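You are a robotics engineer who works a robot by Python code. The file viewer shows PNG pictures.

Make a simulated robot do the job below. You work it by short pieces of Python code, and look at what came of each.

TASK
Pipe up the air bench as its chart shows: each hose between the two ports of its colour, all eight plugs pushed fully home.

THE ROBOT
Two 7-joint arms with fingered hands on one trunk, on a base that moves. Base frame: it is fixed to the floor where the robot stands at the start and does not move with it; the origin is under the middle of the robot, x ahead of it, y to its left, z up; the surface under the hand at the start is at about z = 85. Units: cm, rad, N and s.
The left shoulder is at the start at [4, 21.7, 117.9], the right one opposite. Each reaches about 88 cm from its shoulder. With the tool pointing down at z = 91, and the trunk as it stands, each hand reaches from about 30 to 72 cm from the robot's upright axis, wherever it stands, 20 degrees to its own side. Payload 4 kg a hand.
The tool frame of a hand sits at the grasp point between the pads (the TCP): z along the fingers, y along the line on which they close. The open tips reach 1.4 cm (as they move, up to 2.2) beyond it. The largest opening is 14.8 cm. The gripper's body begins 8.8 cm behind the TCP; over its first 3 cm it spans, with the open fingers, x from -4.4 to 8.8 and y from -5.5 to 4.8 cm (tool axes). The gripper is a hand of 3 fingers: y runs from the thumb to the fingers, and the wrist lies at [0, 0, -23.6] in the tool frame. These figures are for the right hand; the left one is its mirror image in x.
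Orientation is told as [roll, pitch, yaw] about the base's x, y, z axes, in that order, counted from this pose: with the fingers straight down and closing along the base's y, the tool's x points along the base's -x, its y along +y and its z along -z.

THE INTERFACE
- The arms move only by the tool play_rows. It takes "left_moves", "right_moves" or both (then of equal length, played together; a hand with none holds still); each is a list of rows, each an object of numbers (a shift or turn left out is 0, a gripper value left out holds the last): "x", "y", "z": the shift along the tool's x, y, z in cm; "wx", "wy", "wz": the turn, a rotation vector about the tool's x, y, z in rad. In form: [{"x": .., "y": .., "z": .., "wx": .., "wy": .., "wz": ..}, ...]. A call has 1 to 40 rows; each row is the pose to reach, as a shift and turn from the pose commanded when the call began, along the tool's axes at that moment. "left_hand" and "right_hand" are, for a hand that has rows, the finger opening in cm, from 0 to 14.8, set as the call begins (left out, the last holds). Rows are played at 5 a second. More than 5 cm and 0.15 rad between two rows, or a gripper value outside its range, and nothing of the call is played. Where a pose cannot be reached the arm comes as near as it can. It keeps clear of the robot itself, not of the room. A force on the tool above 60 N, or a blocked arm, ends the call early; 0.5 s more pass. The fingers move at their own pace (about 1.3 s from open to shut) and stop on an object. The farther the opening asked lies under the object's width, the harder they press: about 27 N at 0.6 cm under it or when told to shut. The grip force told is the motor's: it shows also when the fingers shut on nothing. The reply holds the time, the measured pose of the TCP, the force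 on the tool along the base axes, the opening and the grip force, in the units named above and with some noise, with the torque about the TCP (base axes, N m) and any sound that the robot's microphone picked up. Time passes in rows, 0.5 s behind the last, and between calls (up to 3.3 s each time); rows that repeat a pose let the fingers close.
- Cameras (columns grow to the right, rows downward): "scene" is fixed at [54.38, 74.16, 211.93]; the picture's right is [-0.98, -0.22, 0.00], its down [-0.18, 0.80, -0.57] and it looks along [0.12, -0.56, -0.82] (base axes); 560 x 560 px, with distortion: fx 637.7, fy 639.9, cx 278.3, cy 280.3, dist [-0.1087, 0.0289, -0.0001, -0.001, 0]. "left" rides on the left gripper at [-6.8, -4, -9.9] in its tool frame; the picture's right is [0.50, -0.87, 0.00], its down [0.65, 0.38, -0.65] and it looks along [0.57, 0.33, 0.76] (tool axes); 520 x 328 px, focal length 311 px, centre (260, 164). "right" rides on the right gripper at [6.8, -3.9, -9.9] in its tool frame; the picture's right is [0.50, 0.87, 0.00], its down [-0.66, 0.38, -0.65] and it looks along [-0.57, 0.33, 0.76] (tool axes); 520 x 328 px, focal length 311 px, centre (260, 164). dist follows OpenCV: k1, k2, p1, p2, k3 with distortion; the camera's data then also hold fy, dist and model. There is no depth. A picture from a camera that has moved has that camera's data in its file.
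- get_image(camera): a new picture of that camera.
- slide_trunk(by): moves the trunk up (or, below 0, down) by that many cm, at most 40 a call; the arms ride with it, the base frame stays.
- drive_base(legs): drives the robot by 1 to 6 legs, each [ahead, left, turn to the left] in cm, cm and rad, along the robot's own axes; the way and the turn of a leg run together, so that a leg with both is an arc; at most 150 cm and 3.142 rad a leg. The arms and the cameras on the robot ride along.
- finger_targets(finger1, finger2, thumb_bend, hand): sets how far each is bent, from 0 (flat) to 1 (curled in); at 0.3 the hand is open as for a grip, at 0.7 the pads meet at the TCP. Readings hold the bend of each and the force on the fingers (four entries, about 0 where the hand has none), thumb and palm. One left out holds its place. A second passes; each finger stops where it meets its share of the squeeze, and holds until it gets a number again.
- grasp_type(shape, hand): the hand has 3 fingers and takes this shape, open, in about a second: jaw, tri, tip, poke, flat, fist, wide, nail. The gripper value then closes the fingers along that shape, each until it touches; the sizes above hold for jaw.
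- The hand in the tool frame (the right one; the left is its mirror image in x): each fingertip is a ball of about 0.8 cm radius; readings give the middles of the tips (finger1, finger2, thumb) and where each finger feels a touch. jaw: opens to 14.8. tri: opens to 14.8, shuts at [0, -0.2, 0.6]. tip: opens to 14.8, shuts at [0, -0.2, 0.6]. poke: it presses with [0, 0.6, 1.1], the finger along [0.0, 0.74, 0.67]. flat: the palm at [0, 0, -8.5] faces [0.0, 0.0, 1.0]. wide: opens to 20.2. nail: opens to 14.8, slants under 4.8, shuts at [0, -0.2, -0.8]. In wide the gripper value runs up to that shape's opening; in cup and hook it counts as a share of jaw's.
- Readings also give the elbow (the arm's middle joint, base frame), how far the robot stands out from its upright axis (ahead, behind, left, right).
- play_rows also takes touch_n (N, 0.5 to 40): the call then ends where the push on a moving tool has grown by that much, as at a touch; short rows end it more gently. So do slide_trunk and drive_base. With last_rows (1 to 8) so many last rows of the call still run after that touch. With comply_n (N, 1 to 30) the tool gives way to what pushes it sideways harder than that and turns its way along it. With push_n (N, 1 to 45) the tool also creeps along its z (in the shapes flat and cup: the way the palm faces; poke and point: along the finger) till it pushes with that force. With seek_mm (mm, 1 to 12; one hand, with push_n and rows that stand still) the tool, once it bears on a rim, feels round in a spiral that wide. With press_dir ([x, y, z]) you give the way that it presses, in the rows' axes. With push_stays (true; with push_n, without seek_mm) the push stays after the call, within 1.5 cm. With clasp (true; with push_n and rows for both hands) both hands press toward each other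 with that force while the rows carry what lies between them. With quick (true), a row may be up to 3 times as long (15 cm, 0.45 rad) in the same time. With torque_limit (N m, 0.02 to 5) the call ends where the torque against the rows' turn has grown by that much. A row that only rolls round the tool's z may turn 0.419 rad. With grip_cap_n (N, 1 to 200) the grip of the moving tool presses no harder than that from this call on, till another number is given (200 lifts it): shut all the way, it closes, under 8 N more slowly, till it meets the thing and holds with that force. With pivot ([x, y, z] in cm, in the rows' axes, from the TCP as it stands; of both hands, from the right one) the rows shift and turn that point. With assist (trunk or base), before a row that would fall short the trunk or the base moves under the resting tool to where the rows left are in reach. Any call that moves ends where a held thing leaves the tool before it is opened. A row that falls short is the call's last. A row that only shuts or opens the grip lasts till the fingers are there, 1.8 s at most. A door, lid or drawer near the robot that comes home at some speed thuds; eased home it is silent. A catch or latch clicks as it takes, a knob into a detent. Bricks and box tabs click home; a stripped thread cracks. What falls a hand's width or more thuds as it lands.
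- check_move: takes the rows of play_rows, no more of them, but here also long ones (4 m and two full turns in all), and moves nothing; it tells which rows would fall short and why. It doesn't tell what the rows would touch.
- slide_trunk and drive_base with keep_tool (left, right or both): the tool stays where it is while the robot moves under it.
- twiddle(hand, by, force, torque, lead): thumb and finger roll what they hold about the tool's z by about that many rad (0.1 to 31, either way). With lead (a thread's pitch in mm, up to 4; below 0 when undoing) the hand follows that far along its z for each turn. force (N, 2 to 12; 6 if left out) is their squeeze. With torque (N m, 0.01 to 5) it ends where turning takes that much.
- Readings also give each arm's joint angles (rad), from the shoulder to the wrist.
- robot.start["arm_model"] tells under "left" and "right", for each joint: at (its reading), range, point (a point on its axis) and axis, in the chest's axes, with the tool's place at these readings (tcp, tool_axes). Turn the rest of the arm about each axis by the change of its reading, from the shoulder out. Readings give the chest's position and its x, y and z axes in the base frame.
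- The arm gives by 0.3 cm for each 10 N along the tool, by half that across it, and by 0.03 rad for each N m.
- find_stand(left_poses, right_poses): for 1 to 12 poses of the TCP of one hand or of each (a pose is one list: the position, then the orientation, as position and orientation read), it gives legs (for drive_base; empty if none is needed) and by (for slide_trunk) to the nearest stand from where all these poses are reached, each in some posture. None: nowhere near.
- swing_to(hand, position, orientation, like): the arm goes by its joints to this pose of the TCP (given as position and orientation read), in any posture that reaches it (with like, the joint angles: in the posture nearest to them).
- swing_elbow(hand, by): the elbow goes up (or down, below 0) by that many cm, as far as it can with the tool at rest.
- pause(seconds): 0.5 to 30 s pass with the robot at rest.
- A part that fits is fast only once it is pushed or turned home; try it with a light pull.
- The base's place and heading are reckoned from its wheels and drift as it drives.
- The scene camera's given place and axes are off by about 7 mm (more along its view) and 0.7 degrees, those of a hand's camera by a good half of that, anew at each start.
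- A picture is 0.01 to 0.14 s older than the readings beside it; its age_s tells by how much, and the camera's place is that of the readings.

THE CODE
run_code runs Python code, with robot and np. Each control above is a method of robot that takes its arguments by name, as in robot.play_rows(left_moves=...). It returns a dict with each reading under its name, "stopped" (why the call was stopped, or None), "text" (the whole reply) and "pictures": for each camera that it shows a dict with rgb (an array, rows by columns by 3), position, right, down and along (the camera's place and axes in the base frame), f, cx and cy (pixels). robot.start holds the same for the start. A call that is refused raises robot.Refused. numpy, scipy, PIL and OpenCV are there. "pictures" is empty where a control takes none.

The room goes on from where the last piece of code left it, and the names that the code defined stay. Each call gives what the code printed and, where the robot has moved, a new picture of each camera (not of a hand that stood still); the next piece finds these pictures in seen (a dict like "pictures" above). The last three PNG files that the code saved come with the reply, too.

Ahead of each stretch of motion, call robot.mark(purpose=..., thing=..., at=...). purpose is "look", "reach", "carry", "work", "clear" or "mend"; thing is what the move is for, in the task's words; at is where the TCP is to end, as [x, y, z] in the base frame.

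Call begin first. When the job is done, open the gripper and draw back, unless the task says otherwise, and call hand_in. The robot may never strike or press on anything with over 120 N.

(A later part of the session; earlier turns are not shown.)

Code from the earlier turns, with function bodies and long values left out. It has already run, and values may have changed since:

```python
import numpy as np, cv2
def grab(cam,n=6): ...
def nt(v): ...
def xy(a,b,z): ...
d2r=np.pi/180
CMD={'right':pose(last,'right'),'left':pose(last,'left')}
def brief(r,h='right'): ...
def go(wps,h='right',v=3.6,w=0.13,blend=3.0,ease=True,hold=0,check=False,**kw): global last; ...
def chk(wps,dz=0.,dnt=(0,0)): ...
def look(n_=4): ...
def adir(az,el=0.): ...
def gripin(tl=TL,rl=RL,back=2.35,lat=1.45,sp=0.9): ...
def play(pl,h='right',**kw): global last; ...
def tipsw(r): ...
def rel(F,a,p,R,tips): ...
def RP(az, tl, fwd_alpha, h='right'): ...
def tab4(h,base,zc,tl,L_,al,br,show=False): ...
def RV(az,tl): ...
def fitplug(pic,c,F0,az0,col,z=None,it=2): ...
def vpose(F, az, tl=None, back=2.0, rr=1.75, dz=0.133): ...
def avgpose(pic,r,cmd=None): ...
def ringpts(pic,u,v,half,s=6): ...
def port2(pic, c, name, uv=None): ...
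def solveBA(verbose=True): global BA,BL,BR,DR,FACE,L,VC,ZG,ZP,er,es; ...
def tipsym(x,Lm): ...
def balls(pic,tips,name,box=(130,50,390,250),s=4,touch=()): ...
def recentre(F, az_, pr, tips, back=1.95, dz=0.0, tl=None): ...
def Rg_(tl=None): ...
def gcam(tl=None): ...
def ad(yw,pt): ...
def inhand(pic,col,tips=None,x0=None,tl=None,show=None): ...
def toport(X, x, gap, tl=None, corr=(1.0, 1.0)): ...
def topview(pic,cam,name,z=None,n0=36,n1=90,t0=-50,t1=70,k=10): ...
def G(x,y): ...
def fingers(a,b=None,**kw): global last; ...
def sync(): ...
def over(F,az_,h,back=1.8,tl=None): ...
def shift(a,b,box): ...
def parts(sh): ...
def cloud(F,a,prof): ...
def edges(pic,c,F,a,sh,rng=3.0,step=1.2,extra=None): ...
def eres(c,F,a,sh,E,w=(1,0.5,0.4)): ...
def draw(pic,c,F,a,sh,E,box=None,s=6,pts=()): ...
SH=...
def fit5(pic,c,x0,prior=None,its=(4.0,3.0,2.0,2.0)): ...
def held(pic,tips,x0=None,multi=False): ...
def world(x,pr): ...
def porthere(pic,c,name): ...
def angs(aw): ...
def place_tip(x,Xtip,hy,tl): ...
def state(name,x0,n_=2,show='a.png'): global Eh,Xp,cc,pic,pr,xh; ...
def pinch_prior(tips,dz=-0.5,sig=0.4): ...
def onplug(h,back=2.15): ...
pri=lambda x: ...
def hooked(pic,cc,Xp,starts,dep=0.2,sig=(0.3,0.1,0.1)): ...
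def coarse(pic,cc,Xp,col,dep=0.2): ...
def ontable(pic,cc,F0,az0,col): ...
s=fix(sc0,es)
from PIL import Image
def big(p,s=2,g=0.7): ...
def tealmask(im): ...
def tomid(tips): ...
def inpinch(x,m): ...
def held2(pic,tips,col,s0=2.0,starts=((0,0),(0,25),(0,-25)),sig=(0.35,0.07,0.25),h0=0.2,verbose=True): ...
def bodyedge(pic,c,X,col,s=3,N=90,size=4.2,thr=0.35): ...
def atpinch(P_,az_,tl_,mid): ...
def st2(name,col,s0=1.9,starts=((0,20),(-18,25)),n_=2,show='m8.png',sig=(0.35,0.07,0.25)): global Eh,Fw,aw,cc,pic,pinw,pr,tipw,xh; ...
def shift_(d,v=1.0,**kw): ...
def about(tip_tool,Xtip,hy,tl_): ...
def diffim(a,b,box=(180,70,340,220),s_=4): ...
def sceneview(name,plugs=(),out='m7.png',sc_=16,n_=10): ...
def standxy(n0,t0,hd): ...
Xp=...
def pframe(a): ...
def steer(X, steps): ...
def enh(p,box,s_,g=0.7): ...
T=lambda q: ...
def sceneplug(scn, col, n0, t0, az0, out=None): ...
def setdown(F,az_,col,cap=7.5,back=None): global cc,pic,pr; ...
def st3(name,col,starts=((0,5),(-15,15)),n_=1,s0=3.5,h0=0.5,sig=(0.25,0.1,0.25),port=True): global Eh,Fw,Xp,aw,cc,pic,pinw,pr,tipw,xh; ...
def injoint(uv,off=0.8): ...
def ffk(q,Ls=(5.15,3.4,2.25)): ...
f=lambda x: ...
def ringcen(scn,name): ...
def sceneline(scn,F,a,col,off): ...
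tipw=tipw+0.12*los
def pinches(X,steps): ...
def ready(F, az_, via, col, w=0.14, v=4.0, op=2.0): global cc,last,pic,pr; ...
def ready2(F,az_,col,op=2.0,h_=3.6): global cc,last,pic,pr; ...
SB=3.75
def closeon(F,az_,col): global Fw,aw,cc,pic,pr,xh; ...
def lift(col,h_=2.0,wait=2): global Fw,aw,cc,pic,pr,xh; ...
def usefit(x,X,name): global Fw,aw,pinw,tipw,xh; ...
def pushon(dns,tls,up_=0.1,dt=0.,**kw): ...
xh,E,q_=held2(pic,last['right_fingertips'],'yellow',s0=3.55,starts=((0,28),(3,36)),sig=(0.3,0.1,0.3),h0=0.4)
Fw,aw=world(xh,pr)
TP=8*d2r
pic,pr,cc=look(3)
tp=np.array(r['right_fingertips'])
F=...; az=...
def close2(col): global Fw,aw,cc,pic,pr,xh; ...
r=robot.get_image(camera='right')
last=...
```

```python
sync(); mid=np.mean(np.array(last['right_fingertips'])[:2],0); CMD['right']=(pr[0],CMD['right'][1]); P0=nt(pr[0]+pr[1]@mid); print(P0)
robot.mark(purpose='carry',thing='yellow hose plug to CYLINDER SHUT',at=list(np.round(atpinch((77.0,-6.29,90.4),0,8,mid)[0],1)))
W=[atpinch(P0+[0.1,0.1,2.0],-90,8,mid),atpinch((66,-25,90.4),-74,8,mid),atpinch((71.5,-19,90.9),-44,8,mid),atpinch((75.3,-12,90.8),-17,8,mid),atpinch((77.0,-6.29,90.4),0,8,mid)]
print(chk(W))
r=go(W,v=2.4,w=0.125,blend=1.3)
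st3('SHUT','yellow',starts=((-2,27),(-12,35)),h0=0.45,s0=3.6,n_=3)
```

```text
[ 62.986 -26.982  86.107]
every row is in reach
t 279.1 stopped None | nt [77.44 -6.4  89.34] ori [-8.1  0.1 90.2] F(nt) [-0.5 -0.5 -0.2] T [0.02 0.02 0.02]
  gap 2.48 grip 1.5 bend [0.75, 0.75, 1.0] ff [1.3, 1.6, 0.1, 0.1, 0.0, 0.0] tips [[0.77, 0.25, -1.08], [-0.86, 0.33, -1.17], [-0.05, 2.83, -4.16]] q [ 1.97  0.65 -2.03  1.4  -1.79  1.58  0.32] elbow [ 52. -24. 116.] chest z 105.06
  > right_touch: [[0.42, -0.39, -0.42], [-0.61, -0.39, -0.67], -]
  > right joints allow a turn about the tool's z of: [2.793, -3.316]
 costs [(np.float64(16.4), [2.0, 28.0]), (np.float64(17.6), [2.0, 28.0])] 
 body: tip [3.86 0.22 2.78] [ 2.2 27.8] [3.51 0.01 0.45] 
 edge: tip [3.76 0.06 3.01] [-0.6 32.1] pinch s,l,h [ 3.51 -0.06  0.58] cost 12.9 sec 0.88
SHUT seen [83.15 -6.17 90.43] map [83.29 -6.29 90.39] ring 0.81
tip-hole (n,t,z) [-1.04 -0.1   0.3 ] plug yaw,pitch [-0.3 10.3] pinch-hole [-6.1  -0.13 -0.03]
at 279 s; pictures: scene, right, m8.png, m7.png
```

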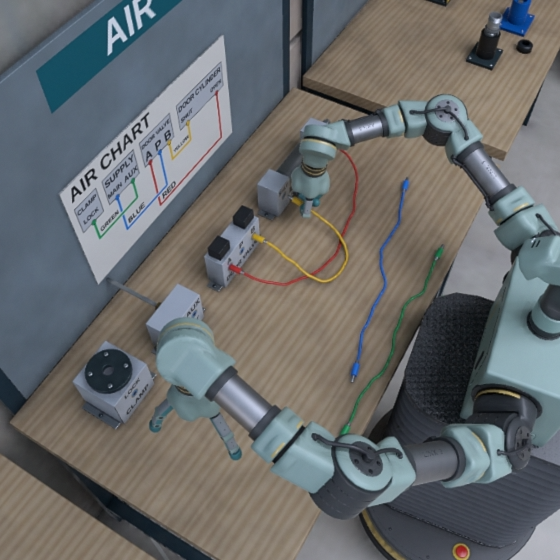

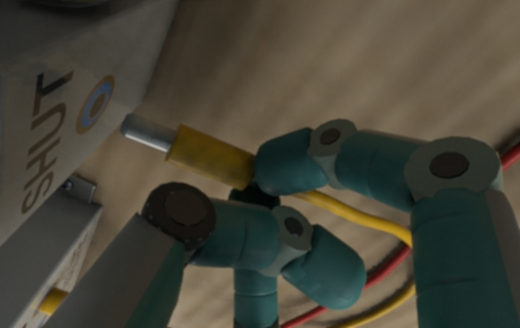

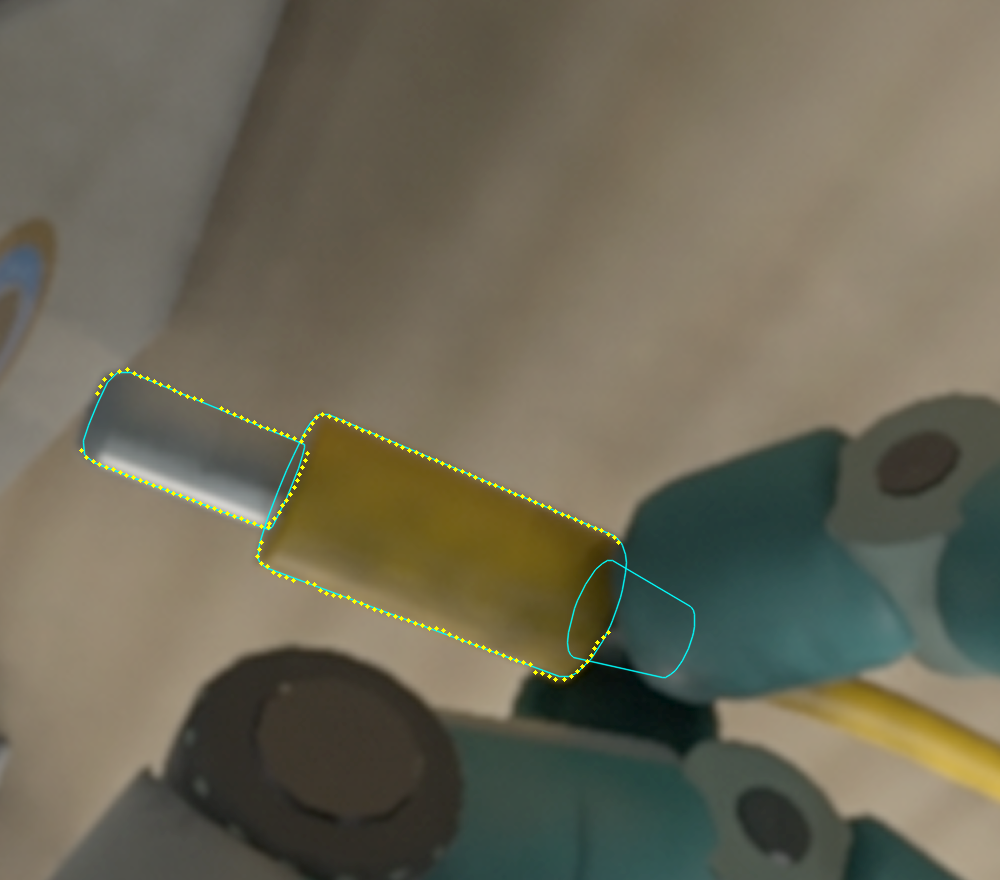

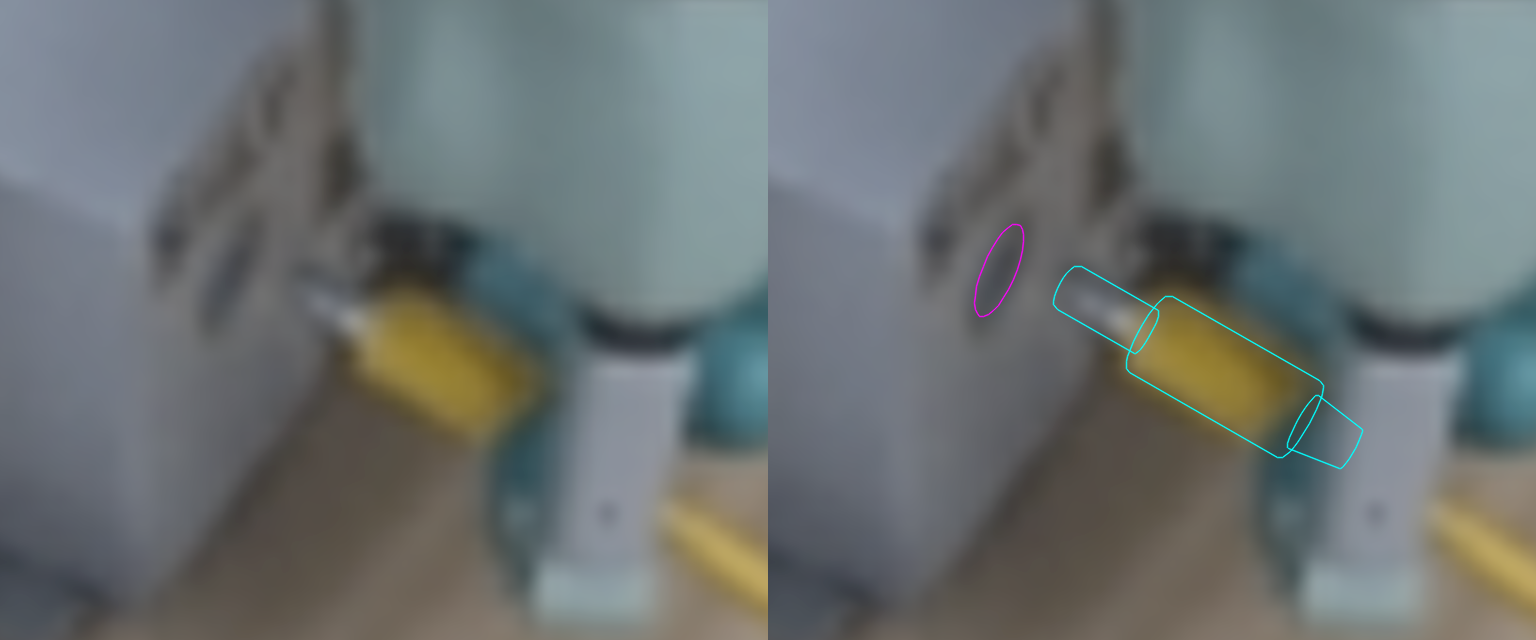

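```python
X=Xp.copy(); yw,pt=angs(aw)
robot.mark(purpose='work',thing='yellow hose plug into CYLINDER SHUT',at=list(np.round(atpinch((80.4,-6.2,90.7),0,30,mid)[0],1)))
W=steer(X,[(-0.88,-0.08,0.22,yw,pt,0,8),(-0.65,-0.05,0.1,yw,pt,0,8),(-0.4,-0.04,0.05,yw,pt,0,8),(-0.15,-0.04,0.05,yw,pt,0,8),(0.05,-0.04,0.05,yw,pt,0,8),(0.2,-0.04,0.07,yw,pt,0,8),(0.33,-0.04,0.09,yw,pt-0.5,0,8.5)])
r=play(W,touch_n=4)
st3('SHUT','yellow',starts=((0,30),),h0=0.5,s0=3.5,n_=3,port=False); print(nt(pinw-X).round(2),nt(tipw-X).round(2))
```

```text
t 281.0 stopped None | nt [78.76 -6.3  89.14] ori [-8.7  0.2 90.2] F(nt) [-0.1  0.1  0.1] T [-0.   -0.03 -0.02]
  gap 2.46 grip 1.4 bend [0.75, 0.75, 1.0] ff [1.7, 2.4, 0.1, 0.0, 0.0, 0.0] tips [[0.77, 0.25, -1.08], [-0.92, 0.46, -1.15], [-0.05, 2.83, -4.16]] q [ 1.95  0.62 -2.03  1.34 -1.79  1.57  0.29] elbow [ 53. -23. 116.] chest z 105.06
  > right_touch: [[0.57, -0.41, -0.5], [-0.58, -0.32, -0.65], -]
  > right joints allow a turn about the tool's z of: [2.793, -3.142]
 costs [(np.float64(23.3), [4.0, 25.0])] 
 body: tip [3.97 0.39 2.44] [ 3.7 25.1] [ 3.57 -0.    0.55] 
 edge: tip [3.88 0.23 2.71] [ 2.2 27.7] pinch s,l,h [3.57 0.02 0.51] cost 18.4 sec 0.86
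tip-hole (n,t,z) [ 0.1   0.26 -0.15] plug yaw,pitch [2.2 6.4] pinch-hole [-5.02  0.08 -0.2 ]
[-4.88 -0.04 -0.25] [ 0.24  0.14 -0.19]
at 281 s; pictures: scene, right, m8.png, m7.png
```

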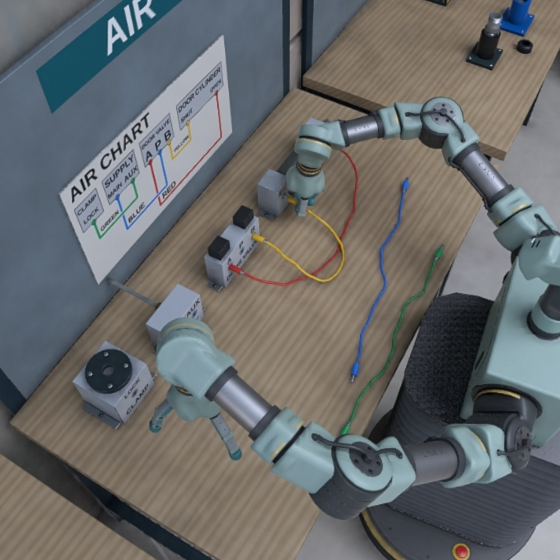

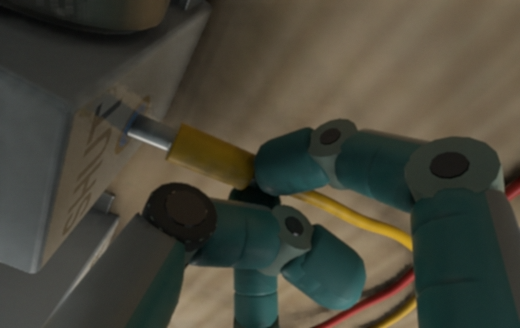

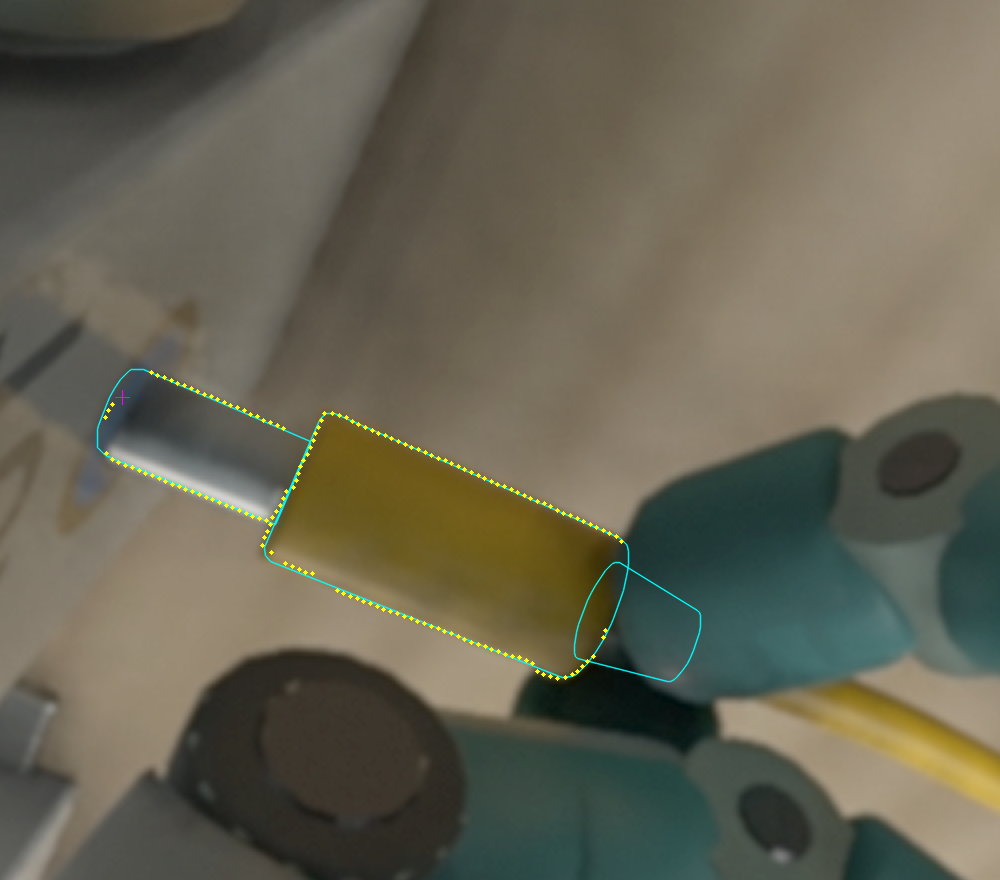

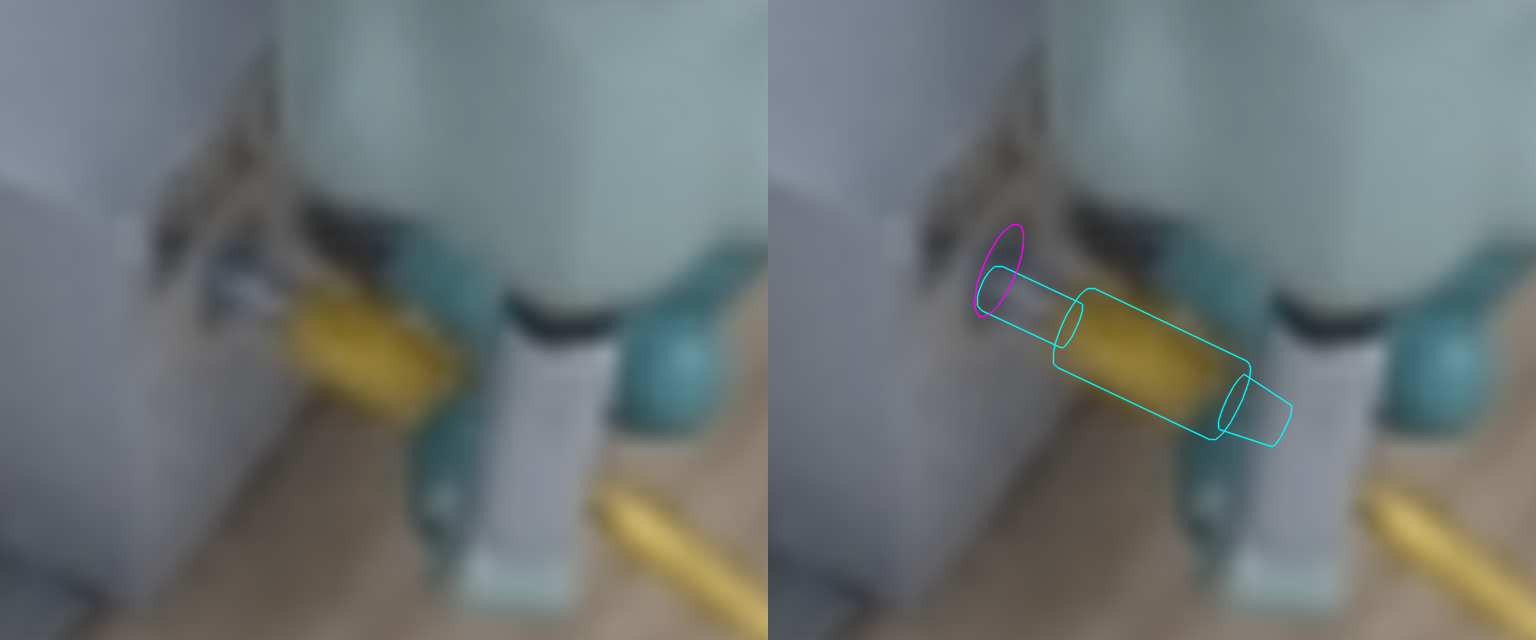

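```python
W=pinches(X,[(-4.82,-0.03,-0.12,0,10.5),(-4.76,-0.02,0.08,0,13),(-4.68,0,0.24,0,16),(-4.56,0,0.3,0,19),(-4.4,0,0.3,0,21),(-4.24,0,0.29,0,22.6),(-4.08,0,0.28,0,24.2),(-3.92,0,0.28,0,25.6),(-3.76,0,0.29,0,27),(-3.6,0,0.3,0,28)])
r=play(W,touch_n=13,grip_cap_n=24)
st3('SHUT','yellow',starts=((0,4),),h0=0.3,s0=3.6,n_=3,port=False); print(nt(pinw-X).round(2),nt(tipw-X).round(2))
```

```text
t 283.4 stopped None | nt [79.89 -6.16 90.03] ori [-27.7   0.1  89.8] F(nt) [-13.8  -0.7   0.5] T [-0.04 -0.05 -0.05]
  gap 2.15 grip 8.4 bend [0.74, 0.74, 1.0] ff [9.3, 7.2, 0.1, 0.1, 0.0, 0.1] tips [[0.86, 0.68, -1.05], [-0.92, 0.66, -1.23], [0.01, 2.76, -3.97]] q [ 1.96  0.75 -2.    1.66 -2.1   1.34  0.7 ] elbow [ 51. -27. 115.] chest z 105.1
  > right_touch: [[0.61, 0.12, -0.3], [-0.62, -0.05, -0.45], -]
  > right joints allow a turn about the tool's z of: [2.793, -3.84]
 costs [(np.float64(15.9), [0.0, 6.0])] 
 body: tip [ 4.05 -0.05  0.85] [0.1 5.6] [3.67 0.08 0.31] 
 edge: tip [4.09 0.01 0.77] [-0.8  6.6] pinch s,l,h [ 3.69 -0.06  0.49] cost 13.6 sec 0.87
tip-hole (n,t,z) [0.76 0.13 0.19] plug yaw,pitch [-0.9  4.3] pinch-hole [-4.49  0.16  0.28]
[-4.35  0.04  0.24] [0.89 0.01 0.14]
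at 283 s; pictures: scene, right, m8.png, m7.png
```

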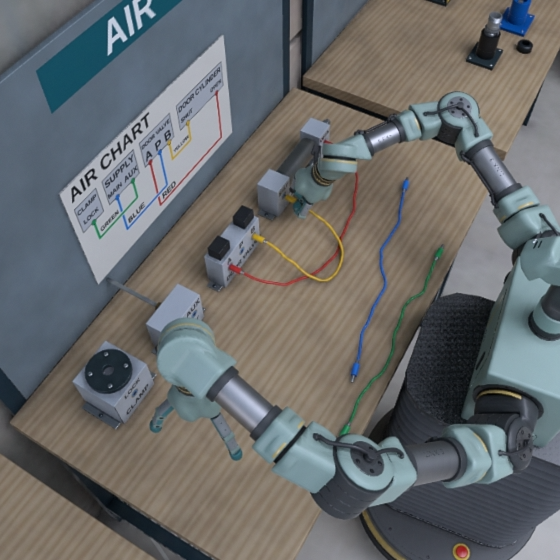

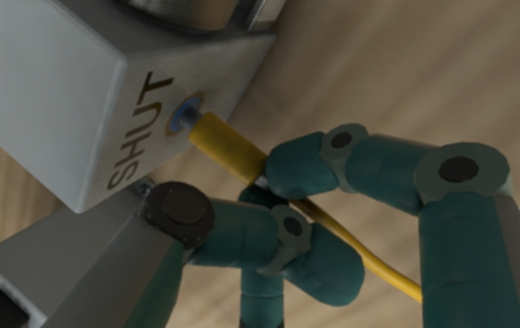

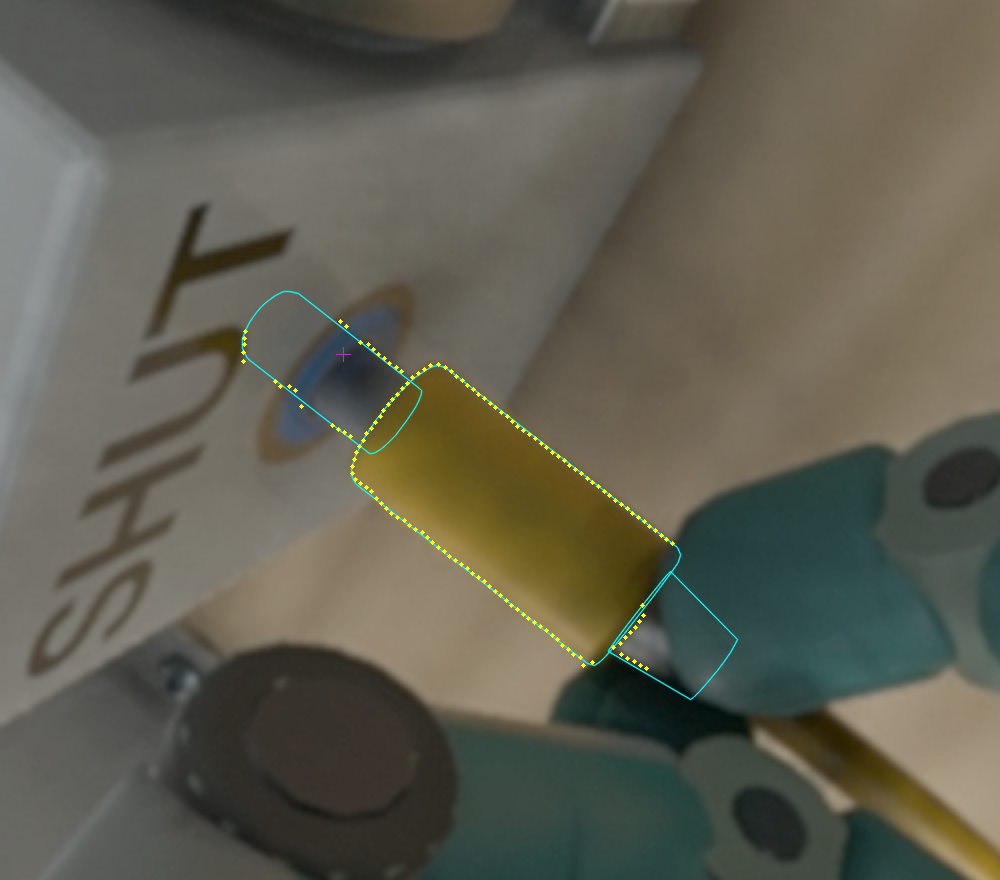

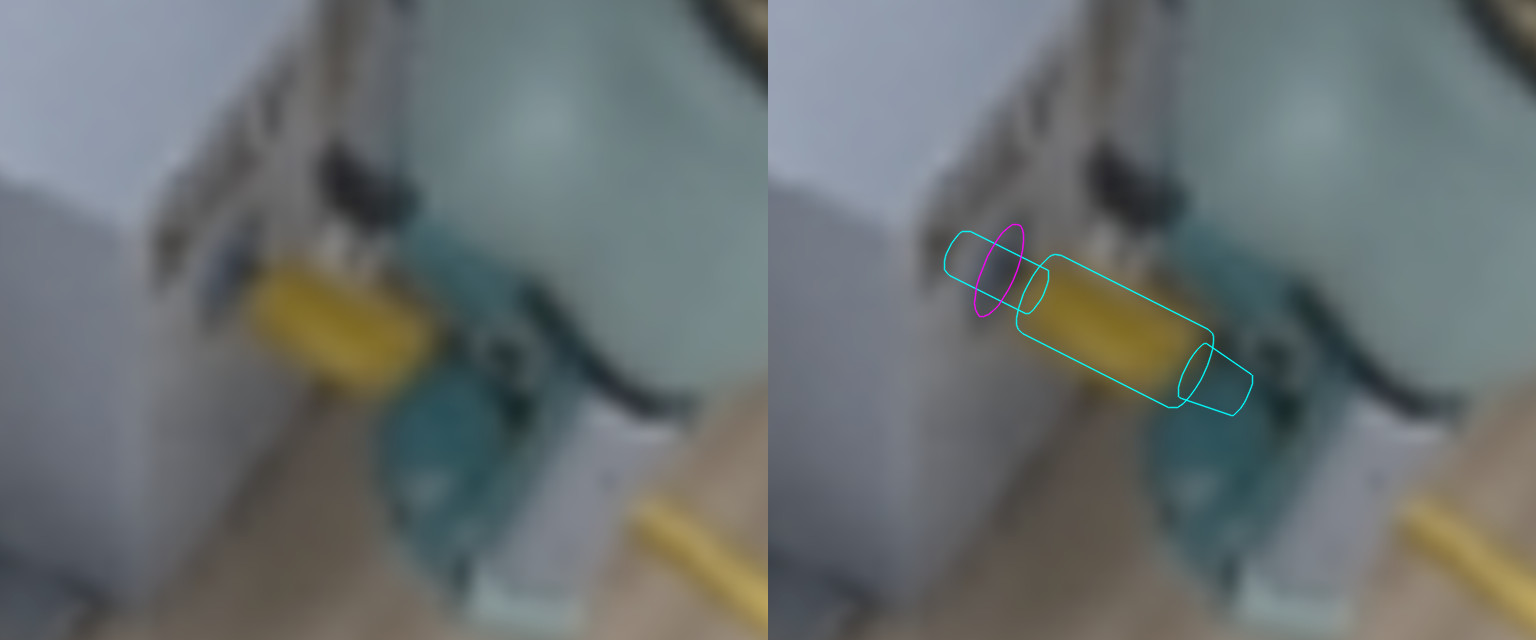

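```python
def home(n_=7,step=0.16,t0=28.,t1=31.,dt=0.):
    r=fingers(1.0)
    if 'snap' in r['text']: return r
    fz=np.clip(nt(np.array(r['right_wrist_force']))[2],0,4); p0,Rc=CMD['right']; mid=np.mean(np.array(last['right_fingertips'])[:2],0); P0=p0+Rc@mid; W=[]
    for k in range(1,n_+1):
        R=RV(0,(t0+(t1-t0)*k/n_)*d2r); W.append((P0+xy(step*k,dt*step*k,0.06*fz*min(1,k/2)+0.3*step*k)-R@mid,R))
    return play(W)
r=home(dt=-0.05)
st3('SHUT','yellow',starts=((0,0),),h0=0.3,s0=3.5,n_=3,port=False); print(nt(pinw-X).round(2),nt(tipw-X).round(2))
```

```text
t 284.3 stopped None | nt [79.74 -6.07 90.1 ] ori [-27.7   0.   90. ] F(nt) [-16.1  -2.    5.3] T [0.   0.02 0.01]
  gap 2.59 grip 10.5 bend [0.73, 0.73, 1.0] ff [10.3, 10.4, 0.0, 0.0, 0.0, 0.1] tips [[0.9, 0.66, -0.64], [-0.87, 0.64, -0.79], [0.01, 2.76, -3.97]] q [ 1.97  0.74 -2.    1.66 -2.1   1.34  0.7 ] elbow [ 50. -27. 115.] chest z 105.15
  > right_mean force: [-14.66, 3.59, 3.56]
  > right_touch: [[0.6, 0.19, 0.14], [-0.53, 0.06, -0.05], -]
t 286.2 stopped None | nt [81.01 -6.17 90.6 ] ori [-30.4   0.3  90.1] F(nt) [-18.1  -1.5  -1.2] T [ 0.03 -0.01  0.05]
  gap 2.48 grip 12.5 bend [0.72, 0.72, 1.0] ff [13.5, 11.6, 0.0, 0.0, 0.0, 0.1] tips [[0.9, 0.95, -0.58], [-1.0, 0.8, -0.66], [0.01, 2.76, -3.97]] q [ 1.96  0.75 -2.    1.66 -2.14  1.31  0.73] elbow [ 50. -27. 115.] chest z 105.01
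  > right_touch: [[0.56, 0.66, -0.29], [-0.69, 0.54, -0.3], -]
  > right joints allow a turn about the tool's z of: [2.793, -3.84]
  > heard: snap
 costs [(np.float64(15.9), [-2.0, 2.0])] 
 body: tip [ 3.69 -0.07  0.11] [-1.9  1.7] [ 3.23 -0.03  0.13] 
 edge: tip [ 3.74  0.12 -0.15] [-0.6  0.5] pinch s,l,h [ 3.28 -0.12  0.29] cost 10.7 sec 0.86
tip-hole (n,t,z) [1.47 0.2  0.08] plug yaw,pitch [-0.5  1. ] pinch-hole [-3.34  0.13  0.29]
[-3.2   0.01  0.25] [1.61 0.08 0.04]
at 286 s; pictures: scene, right, m8.png, m7.png
```

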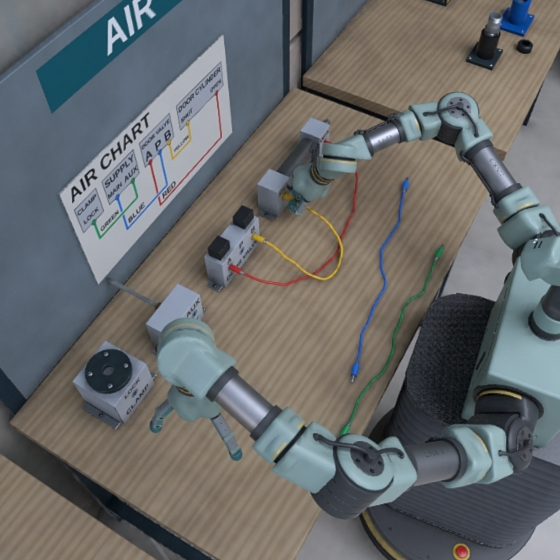

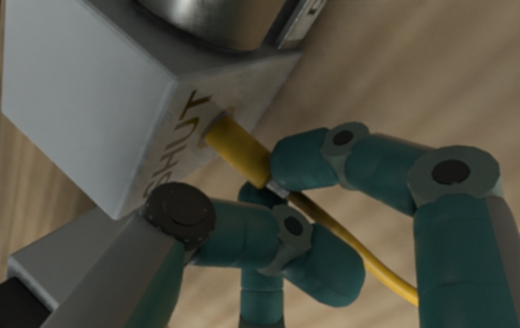

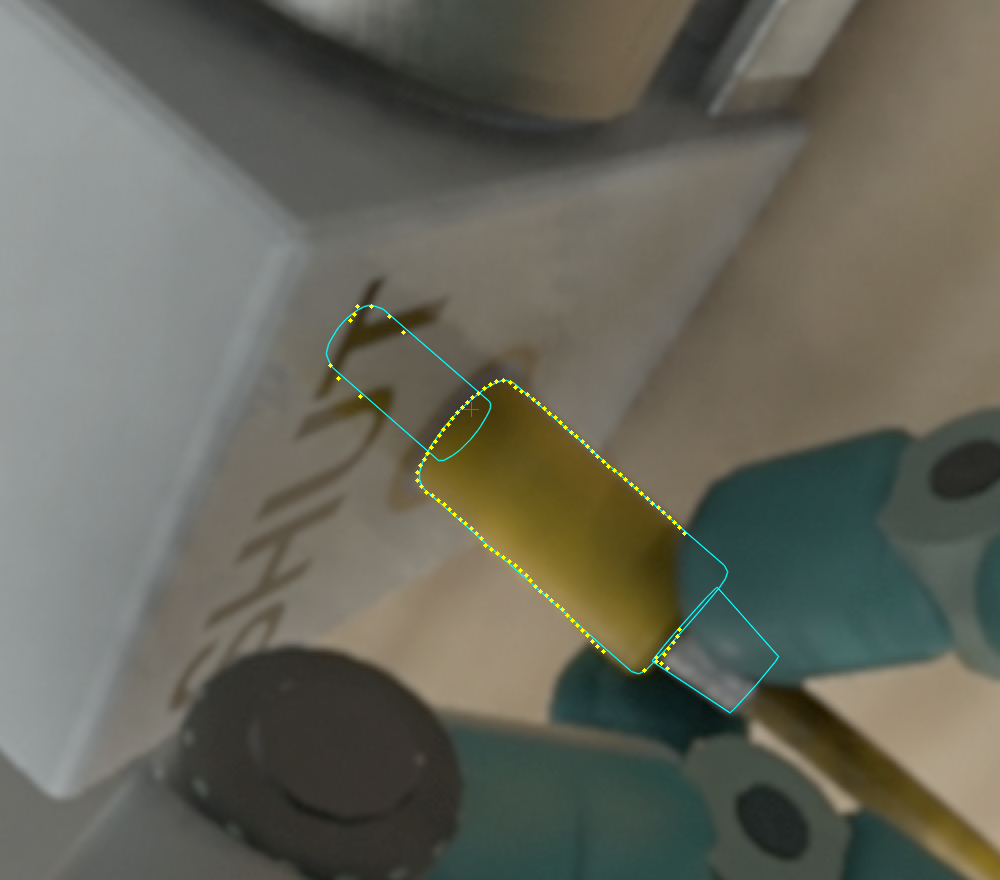

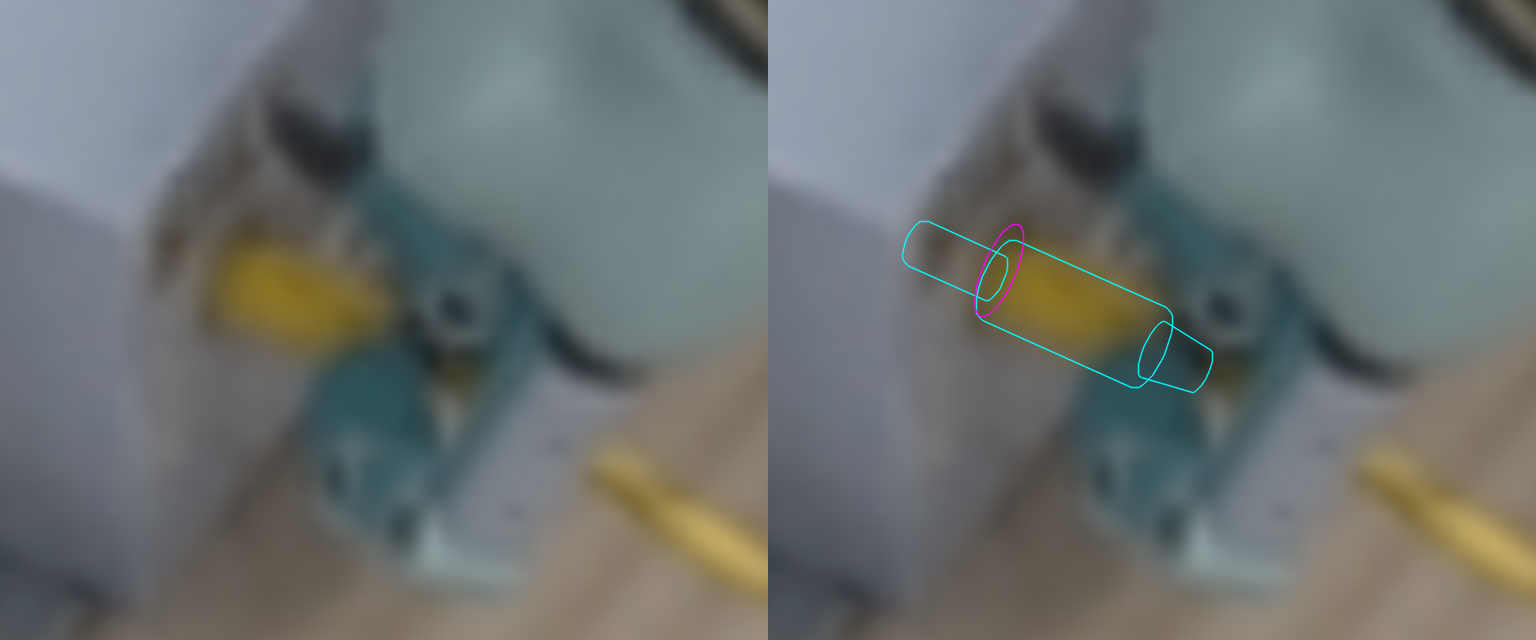

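```python
def letgo(thing,at,back=2.0):
    robot.mark(purpose='clear',thing=thing,at=list(np.round(at,1)))
    p0,Rc=CMD['right']
    r=play([(p0+xy(-a*back,0,-0.15*a*back),Rc) for a in (0.2,0.45,0.7,0.9,1.0)]); sync()
    r=fingers(0.6); sync()
letgo('yellow hose plug in CYLINDER SHUT',xy(76,-6.3,95))
scn,_=grab('scene',10); topview(scn,s,'m6.png')
Image.fromarray(scn['rgb']).resize((1120,1120),Image.LANCZOS).save('m7.png')
pic,pr,cc=look(3); Image.fromarray(pic['rgb']).resize((1040,656),Image.LANCZOS).save('m8.png')
print(last['text'])
```

```text
t 287.7 stopped None | nt [79.84 -6.39 90.09] ori [-30.9   0.5  90. ] F(nt) [ 4.1  1.3 -3.9] T [-0.01  0.06  0.  ]
  gap 2.91 grip 3.6 bend [0.74, 0.74, 1.0] ff [3.7, 4.9, 0.1, 0.0, 0.0, 0.0] tips [[0.82, -0.09, -0.71], [-0.94, -0.2, -0.72], [0.08, 2.78, -3.78]] q [ 1.97  0.78 -2.    1.74 -2.19  1.33  0.78] elbow [ 50. -28. 115.] chest z 105.16
  > right_touch: [[0.49, -0.62, 0.0], [-0.71, -0.7, -0.04], -]
  > right joints allow a turn about the tool's z of: [2.793, -4.014]
t 288.8 stopped None | nt [79.53 -6.28 90.24] ori [-30.9   0.4  89.9] F(nt) [-0.5  0.2  1.4] T [ 0.01 -0.01  0.  ]
  gap 3.69 grip 0.2 bend [0.6, 0.61, 0.99] ff [0.0, 0.1, 0.0, 0.0, 0.1, 0.0] tips [[2.32, 1.29, 0.6], [-2.31, 1.28, 0.48], [0.08, 2.78, -3.78]] q [ 1.98  0.78 -2.    1.74 -2.19  1.33  0.78] elbow [ 50. -28. 115.] chest z 105.15
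  > right_mean force: [1.21, -0.28, -0.97]
time_s: 288.8
left_position: [76.12, 37.1, 109.86]
left_orientation: [-0.002, 0.001, -0.11]
left_wrist_force: [0.6, 0.0, -0.3]
left_mean force: [0.09, -0.09, 0.05]
left_wrist_torque: [-0.01, 0.02, 0.0]
left_finger_gap: 14.81
left_grasp_force: 0.0
left_shape: jaw
left_bend: [0.3, 0.3, 0.3]
left_finger forces: [0.1, 0.0, 0.0, 0.0, 0.1, 0.0]
left_fingertips: [[-7.08, 4.11, 0.61], [7.12, 4.1, 0.63], [0.02, -8.24, 0.64]]
left_joint angles: [2.391, 0.709, -2.18, 1.11, -1.866, 2.285, -2.044]
left_elbow: [50.6, 46.82, 125.28]
right_position: [73.97, -29.87, 90.24]
right_orientation: [-0.54, 0.007, 1.264]
right_wrist_force: [-0.4, 0.3, 1.4]
right_mean force: [1.21, -0.28, -0.97]
right_wrist_torque: [0.01, -0.01, 0.0]
right_finger_gap: 3.69
right_grasp_force: 0.2
right_shape: fingers
right_bend: [0.6, 0.61, 0.99]
right_finger forces: [0.0, 0.1, 0.0, 0.0, 0.1, 0.0]
right_fingertips: [[2.32, 1.29, 0.6], [-2.31, 1.28, 0.48], [0.08, 2.78, -3.78]]
right_joint angles: [1.976, 0.778, -2.005, 1.744, -2.19, 1.33, 0.784]
right_elbow: [38.9, -41.45, 115.01]
trunk travel left (down, up): [-22.3, 28.3]
robot x, y, heading: [17.94, 8.75, -0.184]
stands out: [64.1, 27.6, 51.2, 53.1]
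chest position: [18.25, 8.77, 105.15]
chest axes: [[0.9825, -0.186, -0.0045], [0.186, 0.9825, -0.0002], [0.0044, -0.0006, 1.0]]
at 289 s; pictures: scene, right, m6.png, m7.png, m8.png
```

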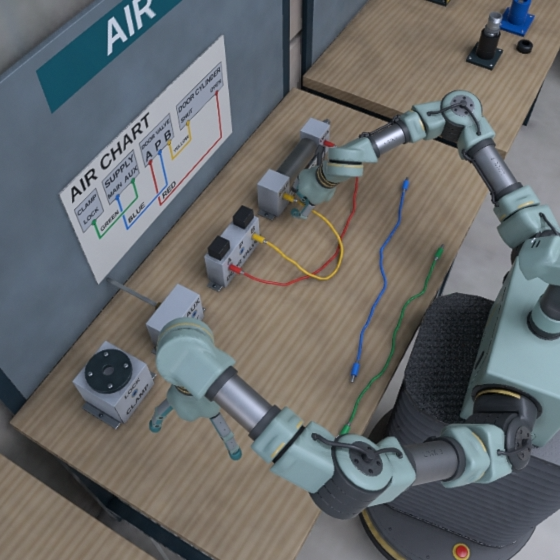

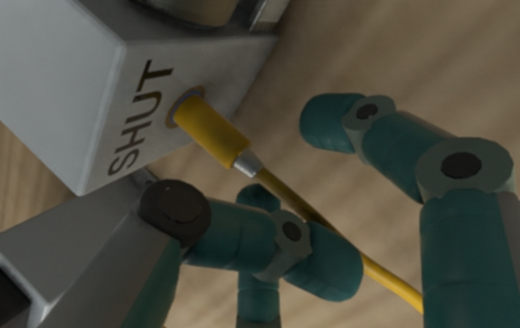

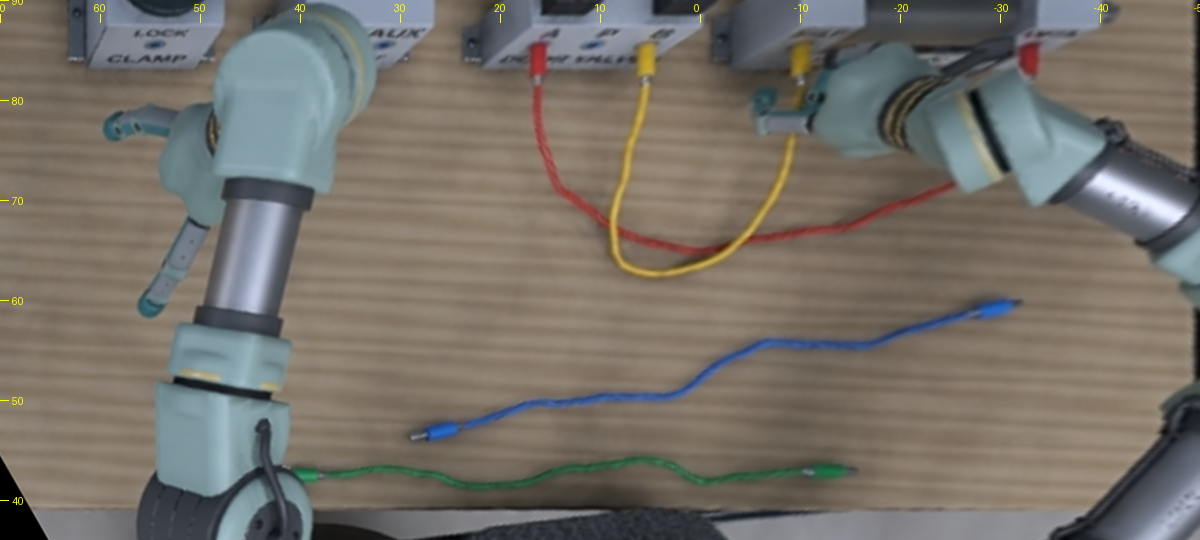

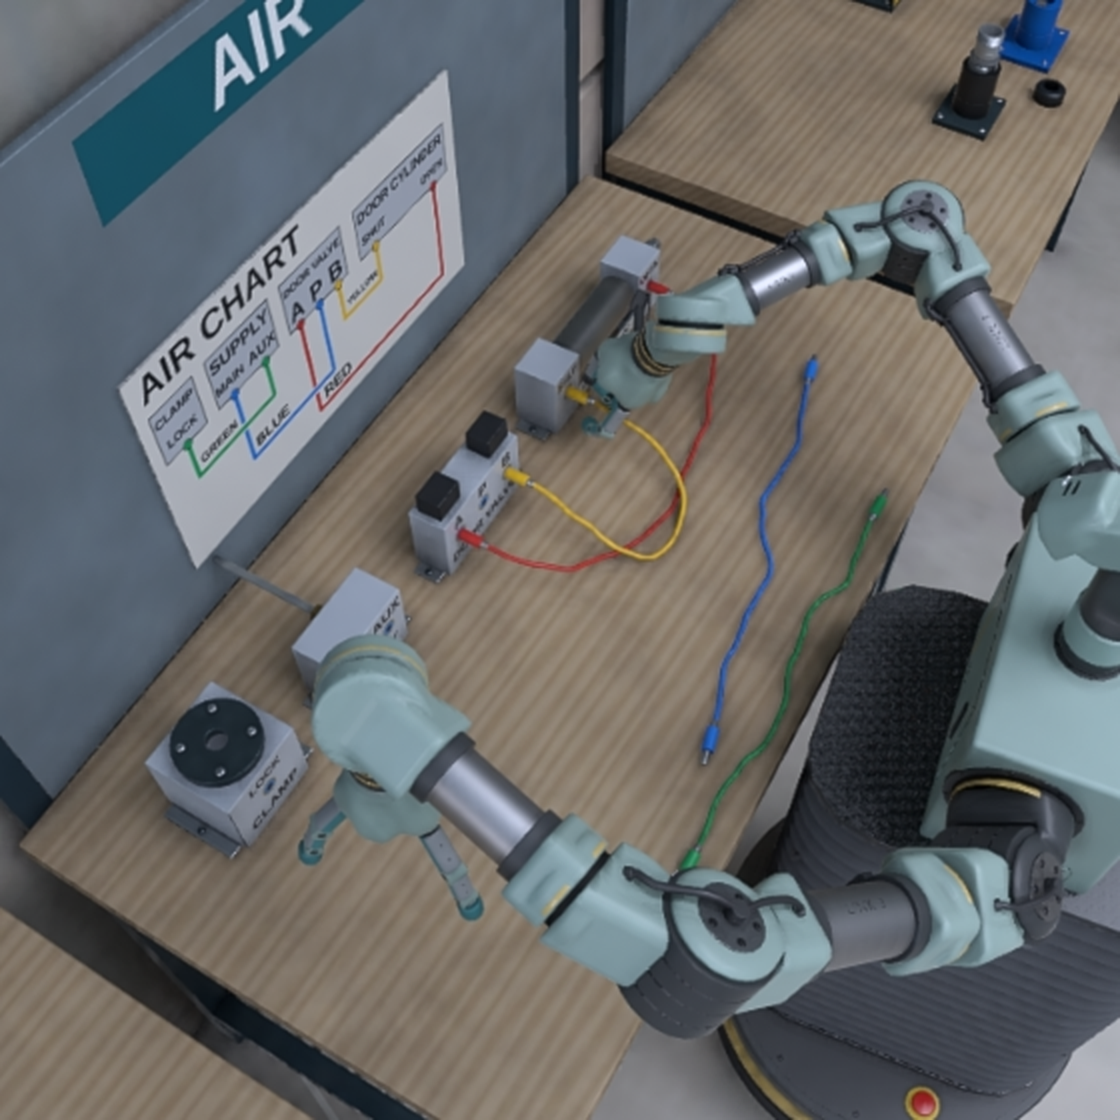

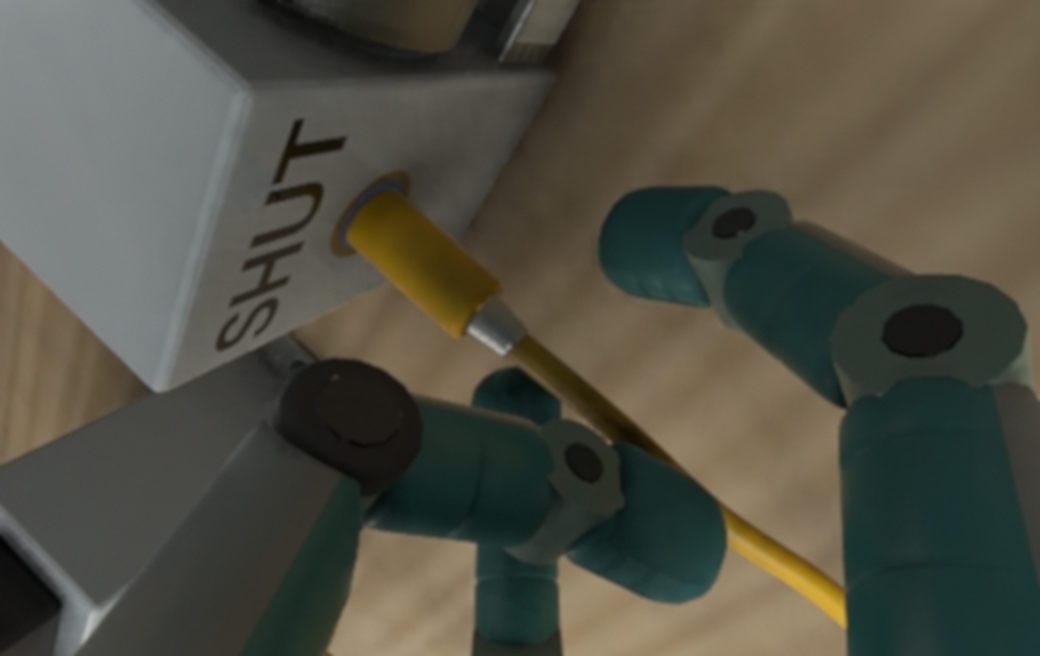

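```python
print(robot.start['stands out'], robot.start['robot x, y, heading'])
im=robot.start['pictures']['scene']['rgb']; im=np.clip(255*(im/255.)**0.6,0,255).astype(np.uint8)
Image.fromarray(im).resize((1120,1120),Image.LANCZOS).save('m6.png')
im=np.clip(255*(scn['rgb']/255.)**0.55,0,255).astype(np.uint8); Image.fromarray(im).resize((1120,1120),Image.LANCZOS).save('m7.png')
lp,_=grab('left',3); im=np.clip(255*(lp['rgb']/255.)**0.6,0,255).astype(np.uint8); Image.fromarray(im).resize((1040,656),Image.LANCZOS).save('m8.png')
```

```text
[61.7, 27.6, 44.1, 48.2] [0.07, -0.27, -0.004]
at 289 s; pictures: m6.png, m7.png, m8.png
```

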